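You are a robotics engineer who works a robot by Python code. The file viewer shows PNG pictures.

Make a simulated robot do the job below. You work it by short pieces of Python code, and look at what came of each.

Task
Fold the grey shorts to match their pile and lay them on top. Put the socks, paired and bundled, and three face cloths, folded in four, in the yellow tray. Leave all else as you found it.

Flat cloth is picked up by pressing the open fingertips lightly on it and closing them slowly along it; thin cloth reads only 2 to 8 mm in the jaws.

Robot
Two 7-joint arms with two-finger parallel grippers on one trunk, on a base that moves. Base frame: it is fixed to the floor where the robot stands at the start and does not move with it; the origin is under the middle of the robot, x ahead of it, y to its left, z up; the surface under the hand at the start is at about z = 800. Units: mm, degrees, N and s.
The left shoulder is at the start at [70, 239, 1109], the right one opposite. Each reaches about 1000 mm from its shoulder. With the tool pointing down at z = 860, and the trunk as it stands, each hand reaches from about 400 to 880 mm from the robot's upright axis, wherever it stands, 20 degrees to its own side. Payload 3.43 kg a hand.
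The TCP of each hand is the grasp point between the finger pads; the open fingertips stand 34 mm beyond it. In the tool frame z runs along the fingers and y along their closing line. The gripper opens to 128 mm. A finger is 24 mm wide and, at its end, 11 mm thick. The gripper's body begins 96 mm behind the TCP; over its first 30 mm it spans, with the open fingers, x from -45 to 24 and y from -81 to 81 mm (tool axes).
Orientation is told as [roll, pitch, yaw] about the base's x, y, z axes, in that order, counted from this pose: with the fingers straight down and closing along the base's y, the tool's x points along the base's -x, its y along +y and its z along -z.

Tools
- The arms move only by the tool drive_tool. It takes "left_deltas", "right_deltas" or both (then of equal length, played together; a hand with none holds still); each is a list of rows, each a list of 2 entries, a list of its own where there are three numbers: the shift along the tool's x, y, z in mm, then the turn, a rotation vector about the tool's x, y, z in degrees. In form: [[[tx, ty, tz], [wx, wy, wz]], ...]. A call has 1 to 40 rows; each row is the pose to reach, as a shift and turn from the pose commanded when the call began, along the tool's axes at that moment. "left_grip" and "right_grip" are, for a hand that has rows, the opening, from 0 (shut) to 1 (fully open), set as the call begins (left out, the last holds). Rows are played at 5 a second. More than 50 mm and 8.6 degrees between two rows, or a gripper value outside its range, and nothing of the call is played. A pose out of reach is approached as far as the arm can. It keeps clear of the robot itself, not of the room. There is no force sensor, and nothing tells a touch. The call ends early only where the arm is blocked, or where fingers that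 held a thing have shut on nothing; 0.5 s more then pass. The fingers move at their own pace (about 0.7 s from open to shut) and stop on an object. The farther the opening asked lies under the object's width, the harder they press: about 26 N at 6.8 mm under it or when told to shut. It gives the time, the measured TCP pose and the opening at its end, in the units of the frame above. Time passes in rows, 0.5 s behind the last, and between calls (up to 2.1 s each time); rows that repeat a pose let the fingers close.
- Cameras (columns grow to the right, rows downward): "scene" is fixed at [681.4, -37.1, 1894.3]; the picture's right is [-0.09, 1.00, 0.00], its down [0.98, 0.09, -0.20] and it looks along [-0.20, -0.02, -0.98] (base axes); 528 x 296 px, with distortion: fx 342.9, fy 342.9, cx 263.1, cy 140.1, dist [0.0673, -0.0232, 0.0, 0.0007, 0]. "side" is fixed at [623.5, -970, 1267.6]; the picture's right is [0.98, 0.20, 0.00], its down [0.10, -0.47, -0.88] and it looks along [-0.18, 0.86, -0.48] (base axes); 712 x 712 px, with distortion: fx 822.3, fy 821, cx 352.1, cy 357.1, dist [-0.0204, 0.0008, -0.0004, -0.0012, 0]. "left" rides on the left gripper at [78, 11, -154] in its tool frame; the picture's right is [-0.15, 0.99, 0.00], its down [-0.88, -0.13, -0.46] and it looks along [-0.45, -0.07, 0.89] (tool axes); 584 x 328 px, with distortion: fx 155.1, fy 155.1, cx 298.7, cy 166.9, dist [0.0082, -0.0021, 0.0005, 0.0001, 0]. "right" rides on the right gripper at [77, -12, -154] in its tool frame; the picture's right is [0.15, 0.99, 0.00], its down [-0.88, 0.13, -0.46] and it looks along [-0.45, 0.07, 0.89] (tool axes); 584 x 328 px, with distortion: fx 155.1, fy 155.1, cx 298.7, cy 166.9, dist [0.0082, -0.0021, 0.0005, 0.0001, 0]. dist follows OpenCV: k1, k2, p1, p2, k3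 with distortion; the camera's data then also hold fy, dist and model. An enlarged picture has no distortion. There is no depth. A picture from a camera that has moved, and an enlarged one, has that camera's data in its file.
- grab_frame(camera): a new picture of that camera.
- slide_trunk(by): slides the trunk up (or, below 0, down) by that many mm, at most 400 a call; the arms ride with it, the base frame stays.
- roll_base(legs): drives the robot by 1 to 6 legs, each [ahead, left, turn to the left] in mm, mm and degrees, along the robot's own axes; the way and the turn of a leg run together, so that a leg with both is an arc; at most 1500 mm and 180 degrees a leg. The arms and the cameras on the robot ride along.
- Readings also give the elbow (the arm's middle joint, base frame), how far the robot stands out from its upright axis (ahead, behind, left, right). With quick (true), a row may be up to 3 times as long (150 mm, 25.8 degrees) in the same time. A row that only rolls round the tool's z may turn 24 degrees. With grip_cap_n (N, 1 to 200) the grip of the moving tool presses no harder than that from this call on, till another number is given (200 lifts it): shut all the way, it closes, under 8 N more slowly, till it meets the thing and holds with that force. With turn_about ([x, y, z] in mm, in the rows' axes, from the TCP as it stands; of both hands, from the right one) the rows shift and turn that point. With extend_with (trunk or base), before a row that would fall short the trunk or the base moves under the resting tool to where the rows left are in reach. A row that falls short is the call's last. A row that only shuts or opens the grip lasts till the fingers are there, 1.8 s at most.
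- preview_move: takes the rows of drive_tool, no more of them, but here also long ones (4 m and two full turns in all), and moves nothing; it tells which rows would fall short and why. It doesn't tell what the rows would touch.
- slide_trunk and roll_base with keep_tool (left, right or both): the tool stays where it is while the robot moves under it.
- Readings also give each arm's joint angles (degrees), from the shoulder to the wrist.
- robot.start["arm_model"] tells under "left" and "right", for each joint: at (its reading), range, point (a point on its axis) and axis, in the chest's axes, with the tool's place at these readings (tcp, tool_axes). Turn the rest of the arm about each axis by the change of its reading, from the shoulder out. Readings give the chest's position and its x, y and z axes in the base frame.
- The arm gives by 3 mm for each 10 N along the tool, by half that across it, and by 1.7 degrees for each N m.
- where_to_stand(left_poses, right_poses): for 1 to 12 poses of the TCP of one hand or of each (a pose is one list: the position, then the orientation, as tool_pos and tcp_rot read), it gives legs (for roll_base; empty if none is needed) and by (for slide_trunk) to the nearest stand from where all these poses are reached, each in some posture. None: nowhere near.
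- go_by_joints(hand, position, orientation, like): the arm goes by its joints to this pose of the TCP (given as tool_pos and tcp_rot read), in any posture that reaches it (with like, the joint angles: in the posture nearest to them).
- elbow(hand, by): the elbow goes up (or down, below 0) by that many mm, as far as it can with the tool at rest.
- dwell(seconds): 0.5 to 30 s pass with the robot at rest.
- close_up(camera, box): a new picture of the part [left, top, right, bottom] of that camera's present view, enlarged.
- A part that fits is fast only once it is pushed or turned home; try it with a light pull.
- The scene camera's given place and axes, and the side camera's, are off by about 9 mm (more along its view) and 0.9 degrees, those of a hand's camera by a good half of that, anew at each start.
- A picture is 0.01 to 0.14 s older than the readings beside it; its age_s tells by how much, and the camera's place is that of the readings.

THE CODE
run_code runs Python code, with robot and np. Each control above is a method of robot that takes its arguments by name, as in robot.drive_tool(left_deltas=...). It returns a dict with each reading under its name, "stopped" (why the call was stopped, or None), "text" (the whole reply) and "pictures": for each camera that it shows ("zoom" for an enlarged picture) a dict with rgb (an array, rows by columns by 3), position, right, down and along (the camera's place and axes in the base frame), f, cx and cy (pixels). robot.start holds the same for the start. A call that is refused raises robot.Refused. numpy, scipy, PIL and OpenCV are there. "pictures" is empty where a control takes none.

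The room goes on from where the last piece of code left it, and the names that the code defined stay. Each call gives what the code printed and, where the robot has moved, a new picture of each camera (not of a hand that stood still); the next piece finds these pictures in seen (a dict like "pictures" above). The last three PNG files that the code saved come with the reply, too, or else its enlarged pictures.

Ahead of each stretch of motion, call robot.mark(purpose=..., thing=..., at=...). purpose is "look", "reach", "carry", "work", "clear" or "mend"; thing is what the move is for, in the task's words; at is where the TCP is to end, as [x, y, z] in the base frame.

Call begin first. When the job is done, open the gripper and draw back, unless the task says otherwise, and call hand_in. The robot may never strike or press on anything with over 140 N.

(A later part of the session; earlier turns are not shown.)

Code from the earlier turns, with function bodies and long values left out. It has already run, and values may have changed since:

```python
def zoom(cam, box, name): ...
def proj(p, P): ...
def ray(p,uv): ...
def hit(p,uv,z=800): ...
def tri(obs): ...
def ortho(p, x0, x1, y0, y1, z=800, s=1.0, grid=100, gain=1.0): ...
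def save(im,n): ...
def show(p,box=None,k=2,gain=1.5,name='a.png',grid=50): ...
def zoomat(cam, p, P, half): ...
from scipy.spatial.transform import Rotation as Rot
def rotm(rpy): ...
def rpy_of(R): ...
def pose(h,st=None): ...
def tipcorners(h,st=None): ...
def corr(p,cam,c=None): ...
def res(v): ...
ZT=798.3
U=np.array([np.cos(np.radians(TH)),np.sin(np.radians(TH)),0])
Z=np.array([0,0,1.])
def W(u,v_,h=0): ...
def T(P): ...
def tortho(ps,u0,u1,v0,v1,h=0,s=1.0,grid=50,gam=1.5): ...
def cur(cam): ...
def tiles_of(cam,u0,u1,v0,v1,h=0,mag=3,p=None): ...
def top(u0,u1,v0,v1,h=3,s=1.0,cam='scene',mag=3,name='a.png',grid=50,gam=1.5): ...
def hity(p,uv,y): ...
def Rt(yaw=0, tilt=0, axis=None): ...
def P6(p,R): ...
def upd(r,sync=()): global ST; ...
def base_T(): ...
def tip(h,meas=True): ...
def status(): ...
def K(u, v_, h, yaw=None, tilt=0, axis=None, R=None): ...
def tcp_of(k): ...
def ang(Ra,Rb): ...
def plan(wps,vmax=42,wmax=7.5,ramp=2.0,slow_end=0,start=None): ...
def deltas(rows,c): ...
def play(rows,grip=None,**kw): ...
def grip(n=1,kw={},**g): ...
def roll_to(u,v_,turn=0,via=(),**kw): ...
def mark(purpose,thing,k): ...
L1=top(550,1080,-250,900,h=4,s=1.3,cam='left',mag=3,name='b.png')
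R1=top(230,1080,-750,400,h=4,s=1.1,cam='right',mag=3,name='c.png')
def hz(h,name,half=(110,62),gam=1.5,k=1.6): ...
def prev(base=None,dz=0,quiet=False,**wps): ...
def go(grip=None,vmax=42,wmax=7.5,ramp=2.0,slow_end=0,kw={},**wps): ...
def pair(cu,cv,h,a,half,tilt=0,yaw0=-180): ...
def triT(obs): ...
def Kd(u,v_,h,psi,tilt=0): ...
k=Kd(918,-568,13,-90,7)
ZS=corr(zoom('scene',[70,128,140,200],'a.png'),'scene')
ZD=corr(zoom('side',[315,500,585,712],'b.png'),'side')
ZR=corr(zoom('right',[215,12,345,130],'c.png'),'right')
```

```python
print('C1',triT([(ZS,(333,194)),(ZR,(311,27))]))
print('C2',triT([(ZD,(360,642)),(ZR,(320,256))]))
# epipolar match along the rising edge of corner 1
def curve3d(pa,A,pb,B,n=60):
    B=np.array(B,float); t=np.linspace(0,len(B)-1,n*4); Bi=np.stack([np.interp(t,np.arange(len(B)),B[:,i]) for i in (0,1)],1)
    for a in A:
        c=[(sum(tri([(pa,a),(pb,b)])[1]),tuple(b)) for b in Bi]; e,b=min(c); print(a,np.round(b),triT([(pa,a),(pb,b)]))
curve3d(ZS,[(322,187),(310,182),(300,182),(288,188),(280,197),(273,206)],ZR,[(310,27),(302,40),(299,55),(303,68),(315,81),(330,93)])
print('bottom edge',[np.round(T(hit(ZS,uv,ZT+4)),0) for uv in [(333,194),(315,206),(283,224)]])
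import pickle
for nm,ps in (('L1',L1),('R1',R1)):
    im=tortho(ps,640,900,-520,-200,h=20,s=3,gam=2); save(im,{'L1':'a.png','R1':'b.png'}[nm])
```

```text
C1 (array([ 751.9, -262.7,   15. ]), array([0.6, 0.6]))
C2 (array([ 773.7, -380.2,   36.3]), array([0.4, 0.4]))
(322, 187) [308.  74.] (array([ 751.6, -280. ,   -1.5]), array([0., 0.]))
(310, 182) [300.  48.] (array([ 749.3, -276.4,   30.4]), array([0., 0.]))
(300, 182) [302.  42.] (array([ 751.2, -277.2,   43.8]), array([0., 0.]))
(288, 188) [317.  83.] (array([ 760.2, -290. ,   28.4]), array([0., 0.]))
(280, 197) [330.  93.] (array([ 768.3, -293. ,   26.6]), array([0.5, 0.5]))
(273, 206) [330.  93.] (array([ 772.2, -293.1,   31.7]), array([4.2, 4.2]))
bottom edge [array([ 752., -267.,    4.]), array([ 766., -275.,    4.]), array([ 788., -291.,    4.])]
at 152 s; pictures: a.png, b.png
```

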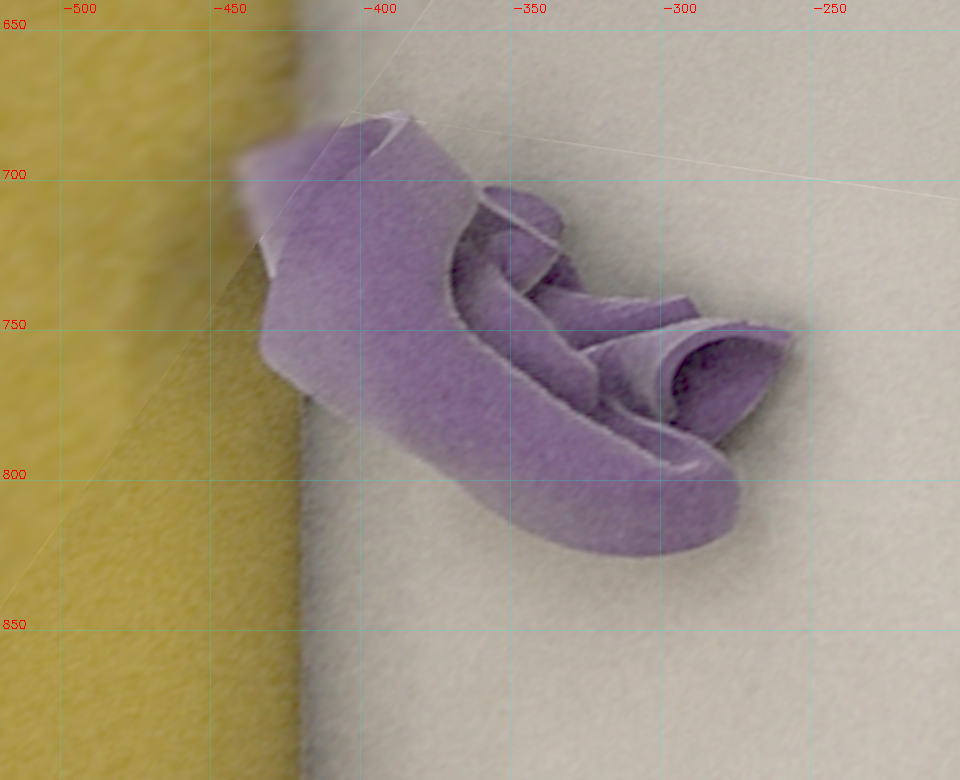

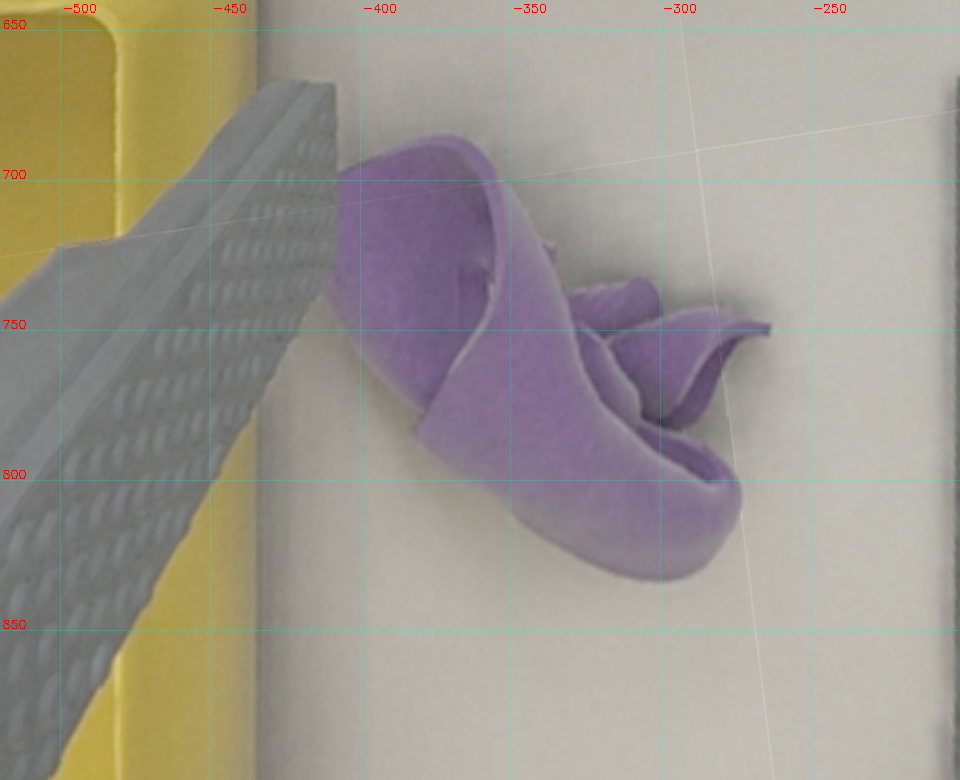

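```python
k=Kd(754,-276,7,-90)
mark('reach','purple face cloth, corner',k)
go(right=[Kd(770,-320,125,-90),Kd(754,-275,70,-90),k],grip={'right':33},vmax=32,slow_end=4)
status()
a=hz('right',None,(70,40),gam=2)
mark('work','purple face cloth, pinch corner',k)
grip(5,right=0,kw={'grip_cap_n':25})
status()
save(np.vstack([a,hz('right',None,(70,40),gam=2)]),'a.png')
```

```text
left tip [771.9 294.1 199.4] cmd [771.9 294.7 199.2] w 31.6 j [ 100.   51. -103.   94.   96.  -85.  -38.] elb [492. 489. 499.]
right tip [ 753.8 -275.5    6.3] cmd [ 754. -276.    7.] w 31.9 j [  78.   38.  -99.   96. -102.   74.  -29.] elb [ 563. -542.  375.]
base [139.9 -68.8   0.7] chest z 1250.5 t 155.5 stopped None
left tip [771.9 294.  199.5] cmd [771.9 294.7 199.2] w 31.6 j [ 100.   51. -103.   94.   96.  -85.  -38.] elb [492. 489. 499.]
right tip [ 754.  -275.5    6.6] cmd [ 754. -276.    7.] w 3.1 j [  78.   38.  -99.   96. -102.   75.  -29.] elb [ 563. -542.  375.]
base [139.9 -68.8   0.7] chest z 1250.5 t 156.8 stopped None
at 157 s; pictures: scene, right, side, a.png
```

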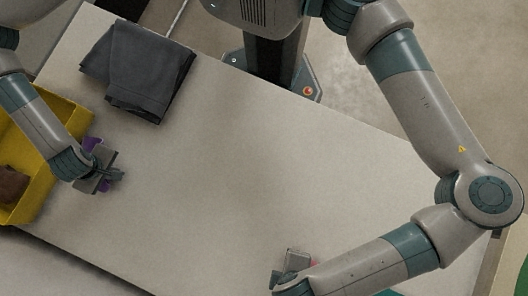

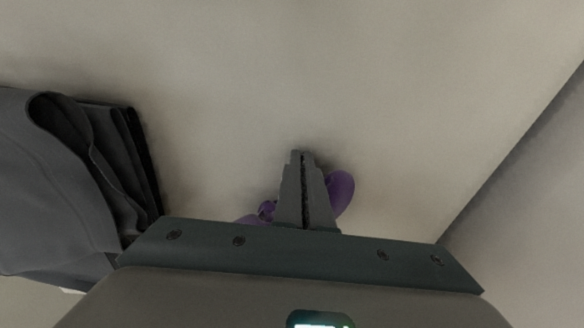

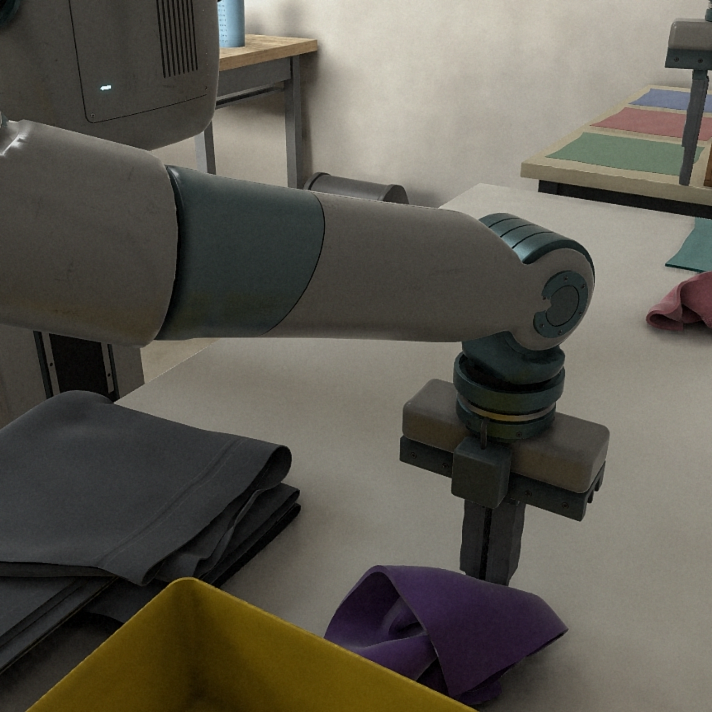

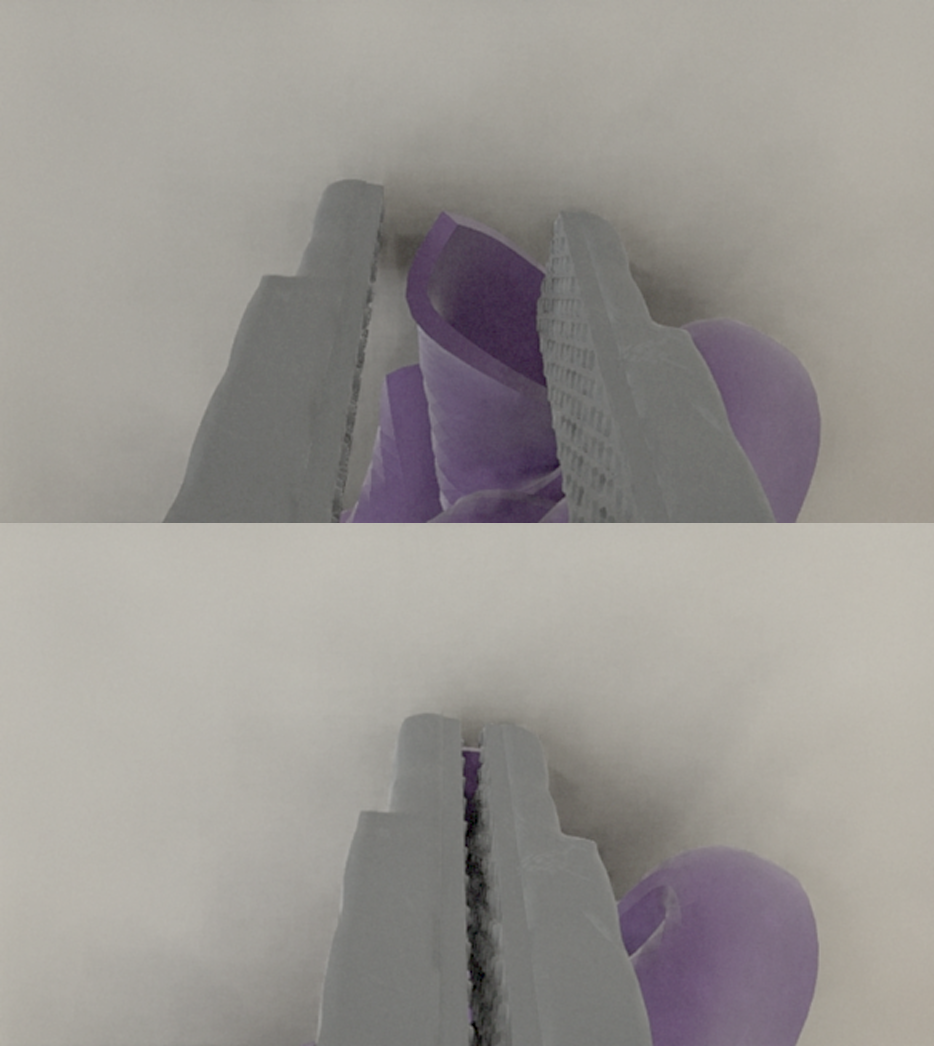

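```python
k=K(680,40,400,-90,30,U)
mark('work','purple face cloth, lift it open',k)
go(right=[K(750,-230,70,-90,8,U),K(720,-90,250,-90,22,U),k],vmax=42,ramp=3)
status()
def views(box_side=None,box_scene=None,gam=1.8):
    global ZS,ZD
    if box_side: ZD=corr(zoom('side',box_side,'b.png'),'side'); show(ZD,k=1.4,gain=gam,name='b.png',grid=50)
    if box_scene: ZS=corr(zoom('scene',box_scene,'a.png'),'scene'); show(ZS,k=2.5,gain=gam,name='a.png',grid=25)
views([380,0,712,420],[150,130,310,240])
```

```text
left tip [772.  294.6 199.3] cmd [771.9 294.7 199.2] w 31.6 j [ 100.   51. -103.   94.   96.  -85.  -38.] elb [492. 489. 500.]
right tip [680.5  40.6 399.6] cmd [680.  40. 400.] w 3.0 j [100.  20. -75. 102. -74.  76.  -4.] elb [ 620. -416.  537.]
base [139.9 -68.8   0.7] chest z 1252.1 t 161.1 stopped None
at 162 s; pictures: scene, right, side, b.png, a.png
```

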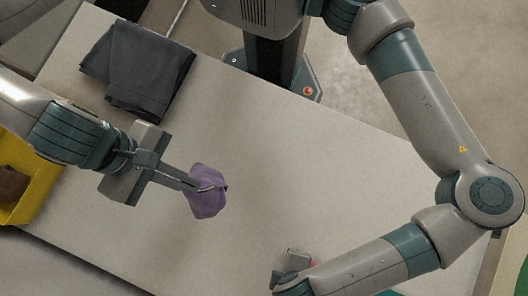

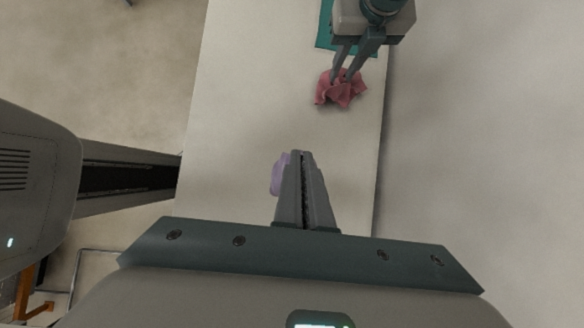

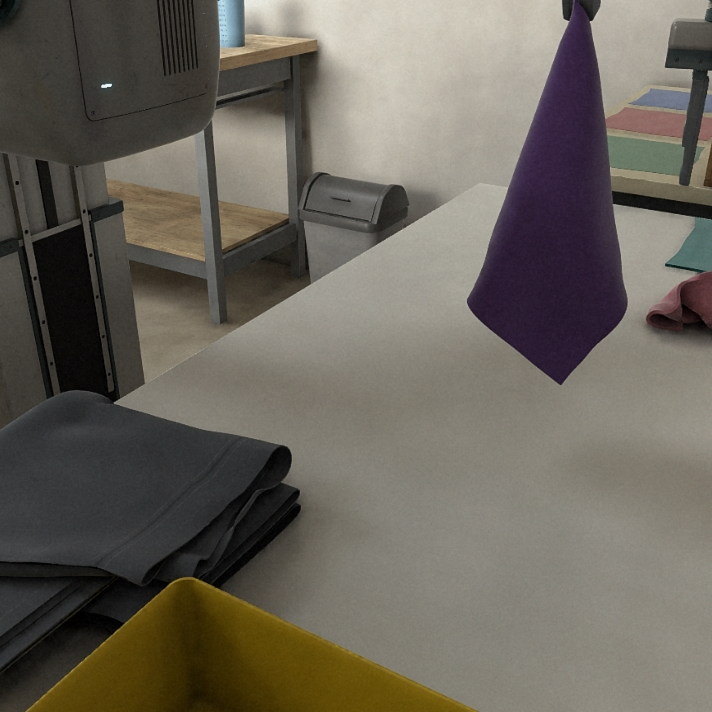

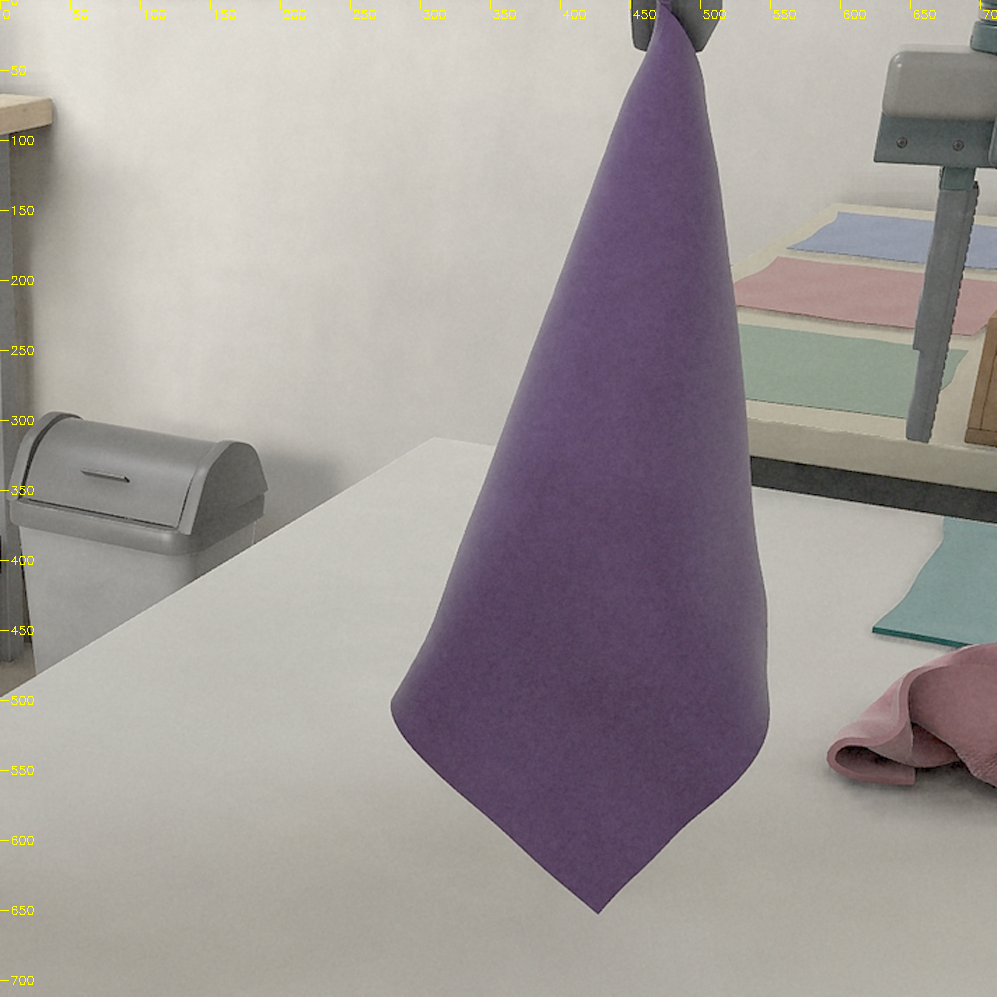

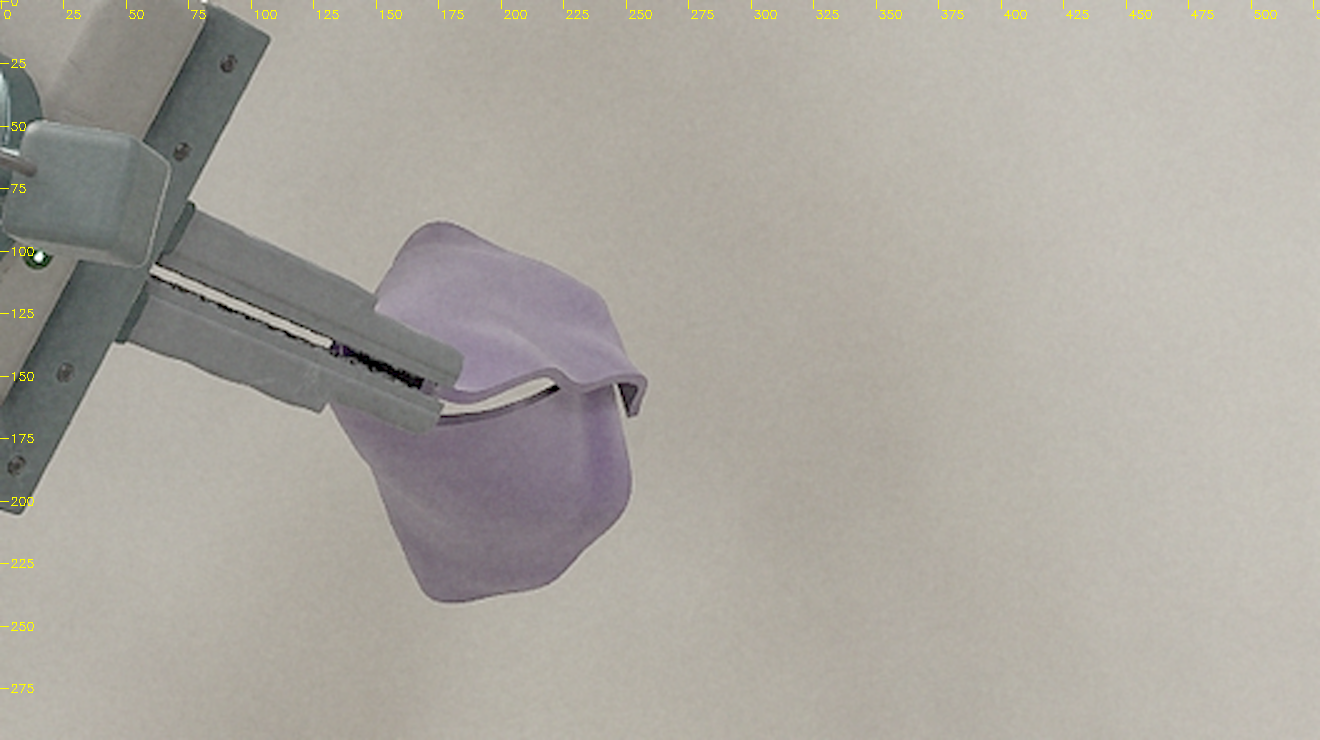

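```python
kl=K(690,240,215,-90,-65,U); kr=K(680,30,440,-90,72,U)
mark('reach','purple face cloth, second corner',kl)
go(left=[kl],right=[kr],grip={'left':44},vmax=30,wmax=6,ramp=3)
status()
views([380,0,712,420],[150,130,310,240])
ZL=corr(zoom('left',[150,0,450,210],'c.png'),'left'); show(ZL,k=2.2,gain=1.8,name='c.png',grid=25)
```

```text
left tip [689.8 240.  215.4] cmd [690. 240. 215.] w 43.6 j [ 73.  71. -85.  92. 151. -67. -92.] elb [365. 567. 403.]
right tip [679.7  29.8 439.9] cmd [680.  30. 440.] w 3.0 j [ 77.  34. -60. 114. -74.  44. -16.] elb [ 579. -521.  387.]
base [139.9 -68.8   0.7] chest z 1249.3 t 165.5 stopped None
at 167 s; pictures: scene, right, left, side, b.png, a.png, c.png
```

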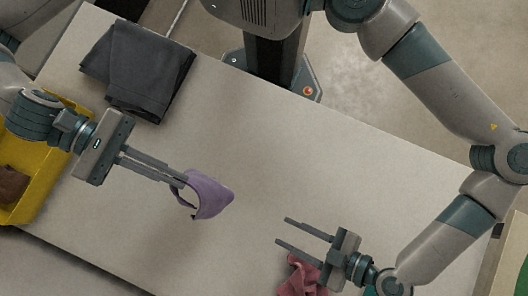

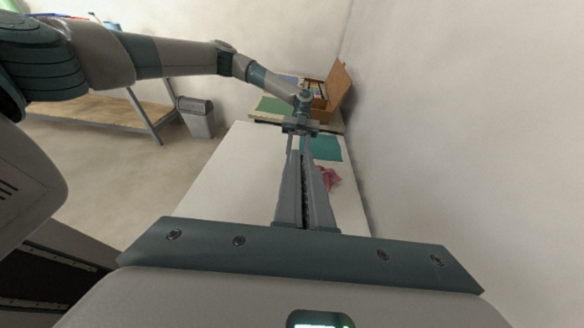

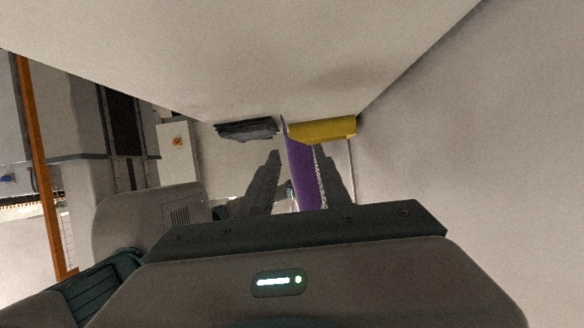

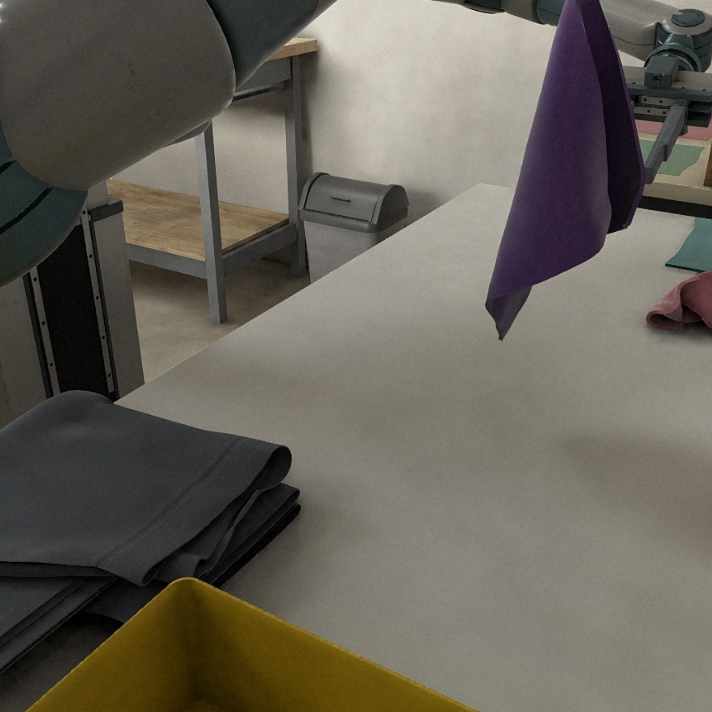

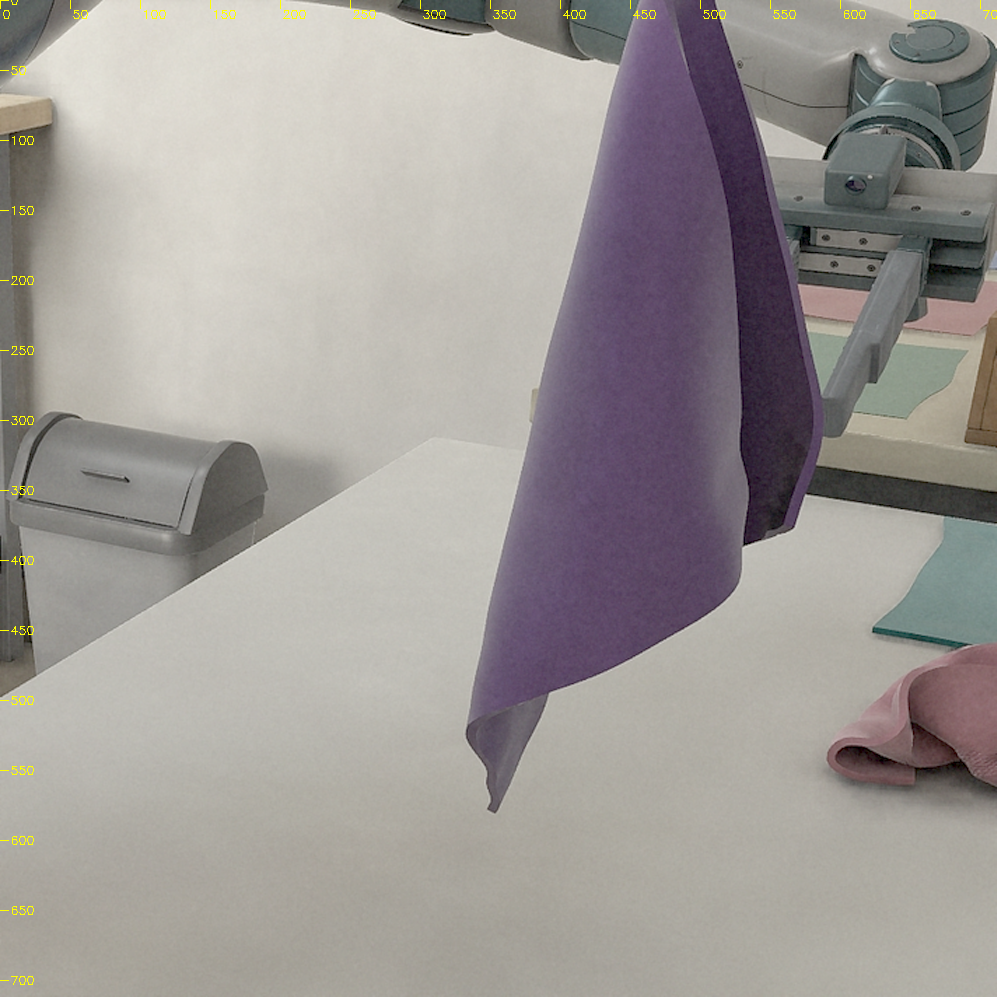

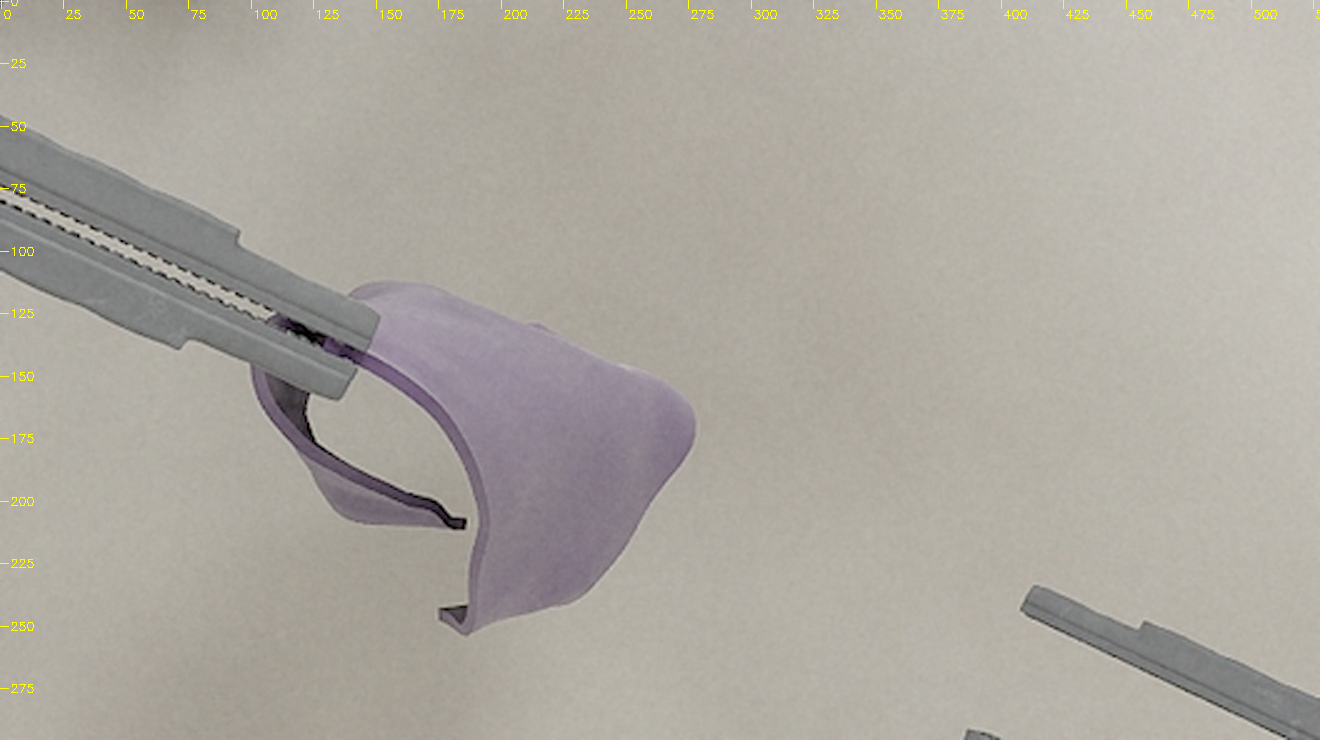

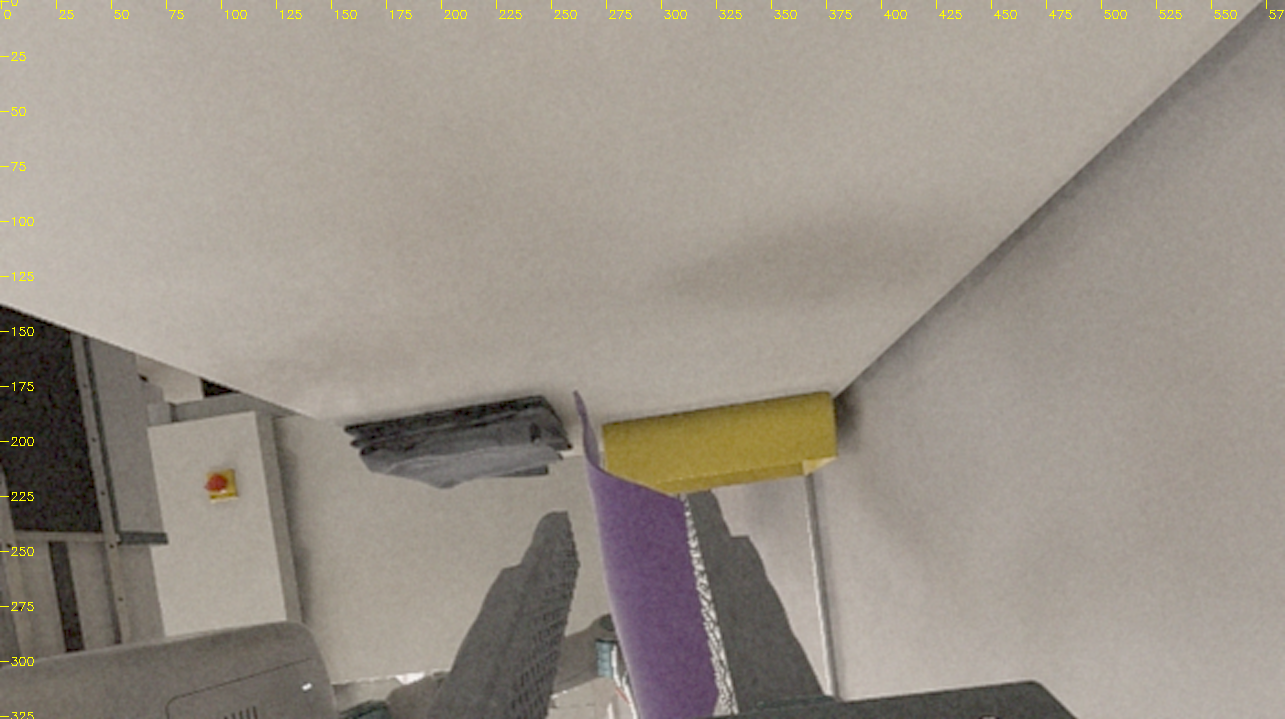

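```python
mark('work','purple face cloth, lay it out',K(450,20,45,0,50,U))
go(right=[K(790,20,395,-90,68,U),K(770,20,335,-85,66,U),K(620,20,190,-50,58,U),K(500,20,85,-10,52,U),K(440,20,42,0,50,U)],
   left=[K(680,280,210,-90,-45,U),K(670,290,200,-90,-38,U),K(650,310,170,-90,-15,U),K(640,310,155,-90,-3,U),K(640,310,150,-90,0,U)],vmax=32,ramp=3)
status()
_=top(380,900,-250,330,h=8,s=2,mag=3,name='a.png',gam=1.6)
ZD=corr(zoom('side',[330,220,712,520],'b.png'),'side'); show(ZD,k=1.4,gain=1.8,name='b.png',grid=50)
```

```text
left tip [639.9 309.6 150. ] cmd [640. 310. 150.] w 43.6 j [ 91.  66. -97. 119.  88. -85. -38.] elb [404. 553. 453.]
right tip [440.1  20.2  42.2] cmd [440.  20.  42.] w 2.9 j [  44.   35.  -90.  138. -145.   50.  -77.] elb [ 471. -522.  186.]
base [139.9 -68.8   0.7] chest z 1249.7 t 172.4 stopped None
at 172 s; pictures: scene, right, left, side, a.png, b.png
```

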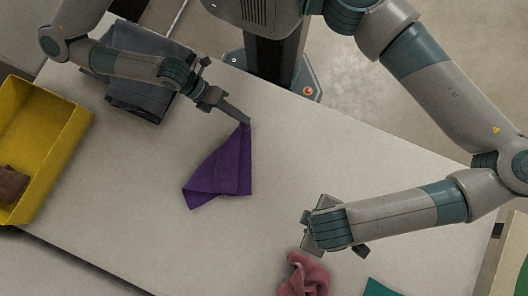

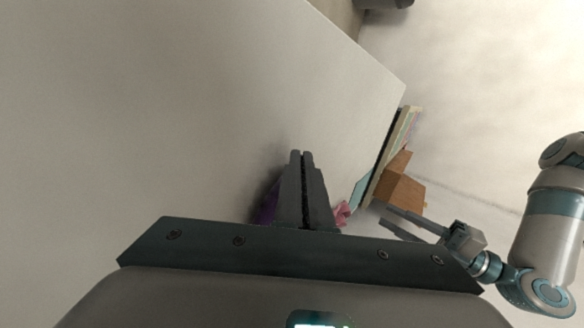

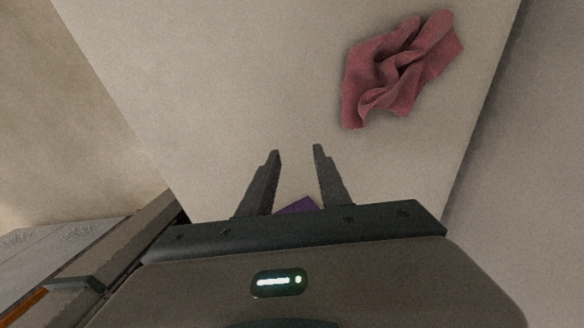

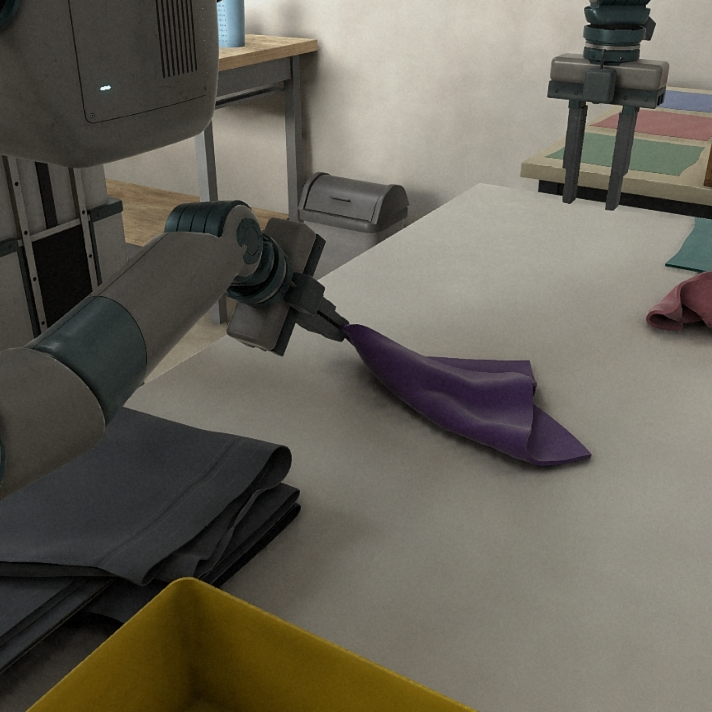

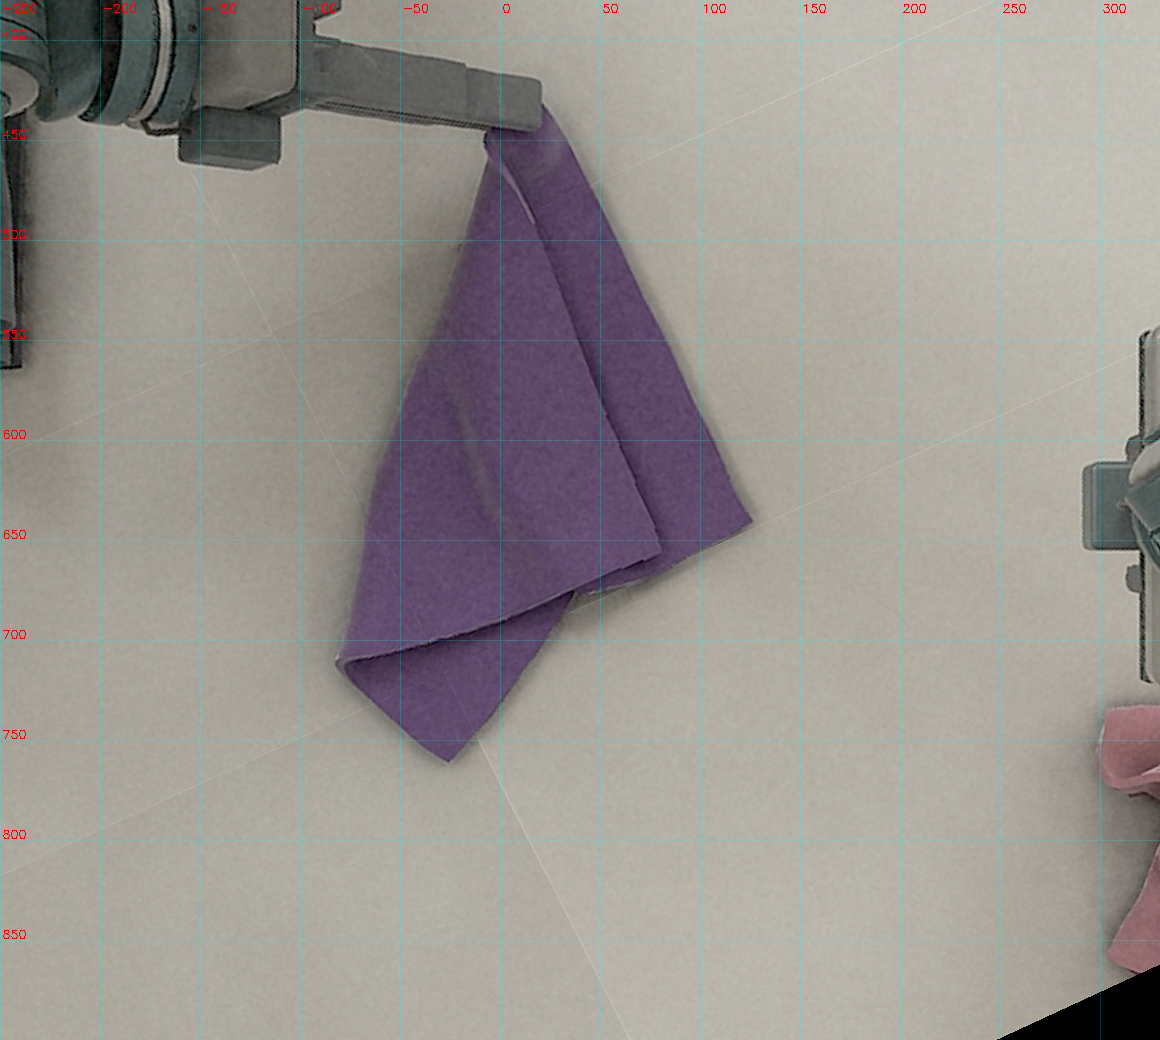

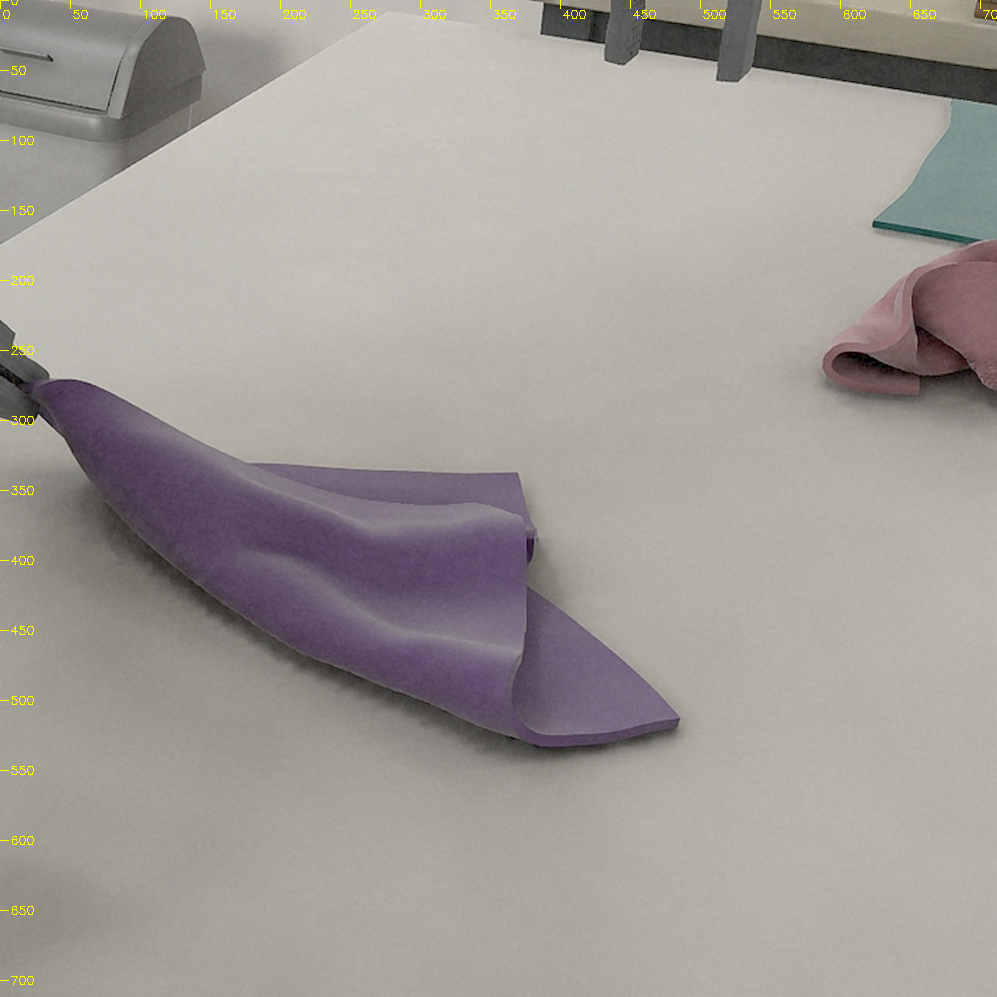

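```python
def Kx(u,v_,h,psi,tilt=0,lean=0):
    # lean>0: the hand leans toward its camera side
    k=Kd(u,v_,h,psi,tilt); return (k[0],k[1]@Rot.from_euler('y',-lean,degrees=True).as_matrix())
print(T(-Kx(0,0,0,-90,0,10)[1][:,2]+Z*ZT))
mark('clear','purple face cloth',K(430,0,70,0,40,U))
go(right=[K(425,10,55,0,45,U),K(415,0,95,-5,25,U)],grip={'right':40},vmax=25,ramp=3)
status()
mark('reach','purple face cloth, two corners',Kx(737,-28,2,-38,0,-4))
go(right=[Kd(560,-40,130,-20,8),Kx(735,-40,65,-38,0,-4)],left=[Kd(635,230,120,-80),Kx(630,125,65,-66,0,4)],grip={'left':42,'right':42})
status()
ZR_=top(660,820,-110,80,h=4,s=4,mag=4,cam='right',name='a.png',gam=1.6)
ZL_=top(560,740,0,190,h=4,s=4,mag=4,cam='left',name='b.png',gam=1.6)
```

```text
[6.82741118e-18 1.73648178e-01 9.84807753e-01]
Traceback (most recent call last):
  File "code63", line 7, in <module>
    go(right=[K(425,10,55,0,45,U),K(415,0,95,-5,25,U)],grip={'right':40},vmax=25,ramp=3)
    ~~^^^^^^^^^^^^^^^^^^^^^^^^^^^^^^^^^^^^^^^^^^^^^^^^^^^^^^^^^^^^^^^^^^^^^^^^^^^^^^^^^^
  File "code33", line 19, in go
    if 'every row is in reach' not in t: raise RuntimeError('not played: '+t)
                                         ^^^^^^^^^^^^^^^^^^^^^^^^^^^^^^^^^^^^
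RuntimeError: not played: right hand would fall short: row 4, 5, 6, 7 (row 4: joint 4 at its end (1 is at the shoulder); short by 16.0 mm and 6.0 degrees; the last pose is in reach with the trunk moved by 50.0 mm; with extend_with the robot looks for a place from which the rows are in reach)
at 172 s; pictures: scene, side
```

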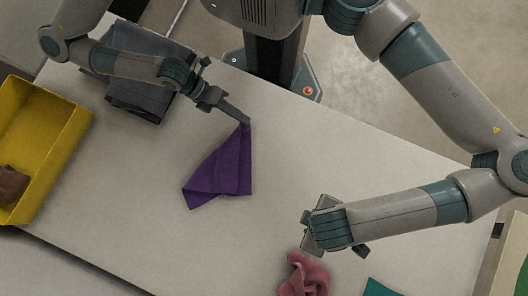

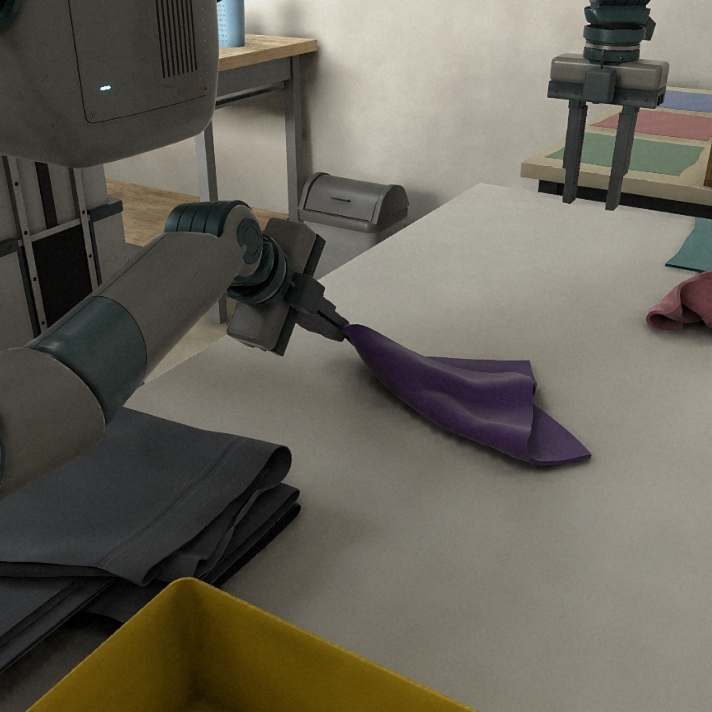

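```python
mark('clear','purple face cloth',K(450,-10,95,-5,22,U))
go(right=[K(435,5,55,0,42,U),K(450,-10,95,-5,22,U)],grip={'right':42},vmax=25,ramp=3)
mark('reach','purple face cloth, two corners',Kx(737,-28,2,-38,0,-4))
go(right=[Kd(580,-40,120,-20,6),Kx(735,-40,65,-38,0,-4)],left=[Kd(635,230,120,-80),Kx(630,125,65,-66,0,4)],grip={'left':42,'right':42})
status()
ZR_=top(660,820,-110,80,h=4,s=4,mag=4,cam='right',name='a.png',gam=1.6)
ZL_=top(560,740,0,190,h=4,s=4,mag=4,cam='left',name='b.png',gam=1.6)
_=top(230,650,-620,-170,h=40,s=2.2,mag=4,name='c.png',gam=2)
```

```text
left tip [629.7 124.8  65. ] cmd [630. 125.  65.] w 43.6 j [  82.   45. -100.  123.   75.  -76.   13.] elb [522. 458. 402.]
right tip [734.2 -40.   64.4] cmd [735. -40.  65.] w 41.9 j [  72.   13.  -81.   88. -104.   92.  -68.] elb [ 618. -366.  325.]
base [139.9 -68.8   0.7] chest z 1250.3 t 176.9 stopped None
at 177 s; pictures: scene, right, left, side, a.png, b.png, c.png
```

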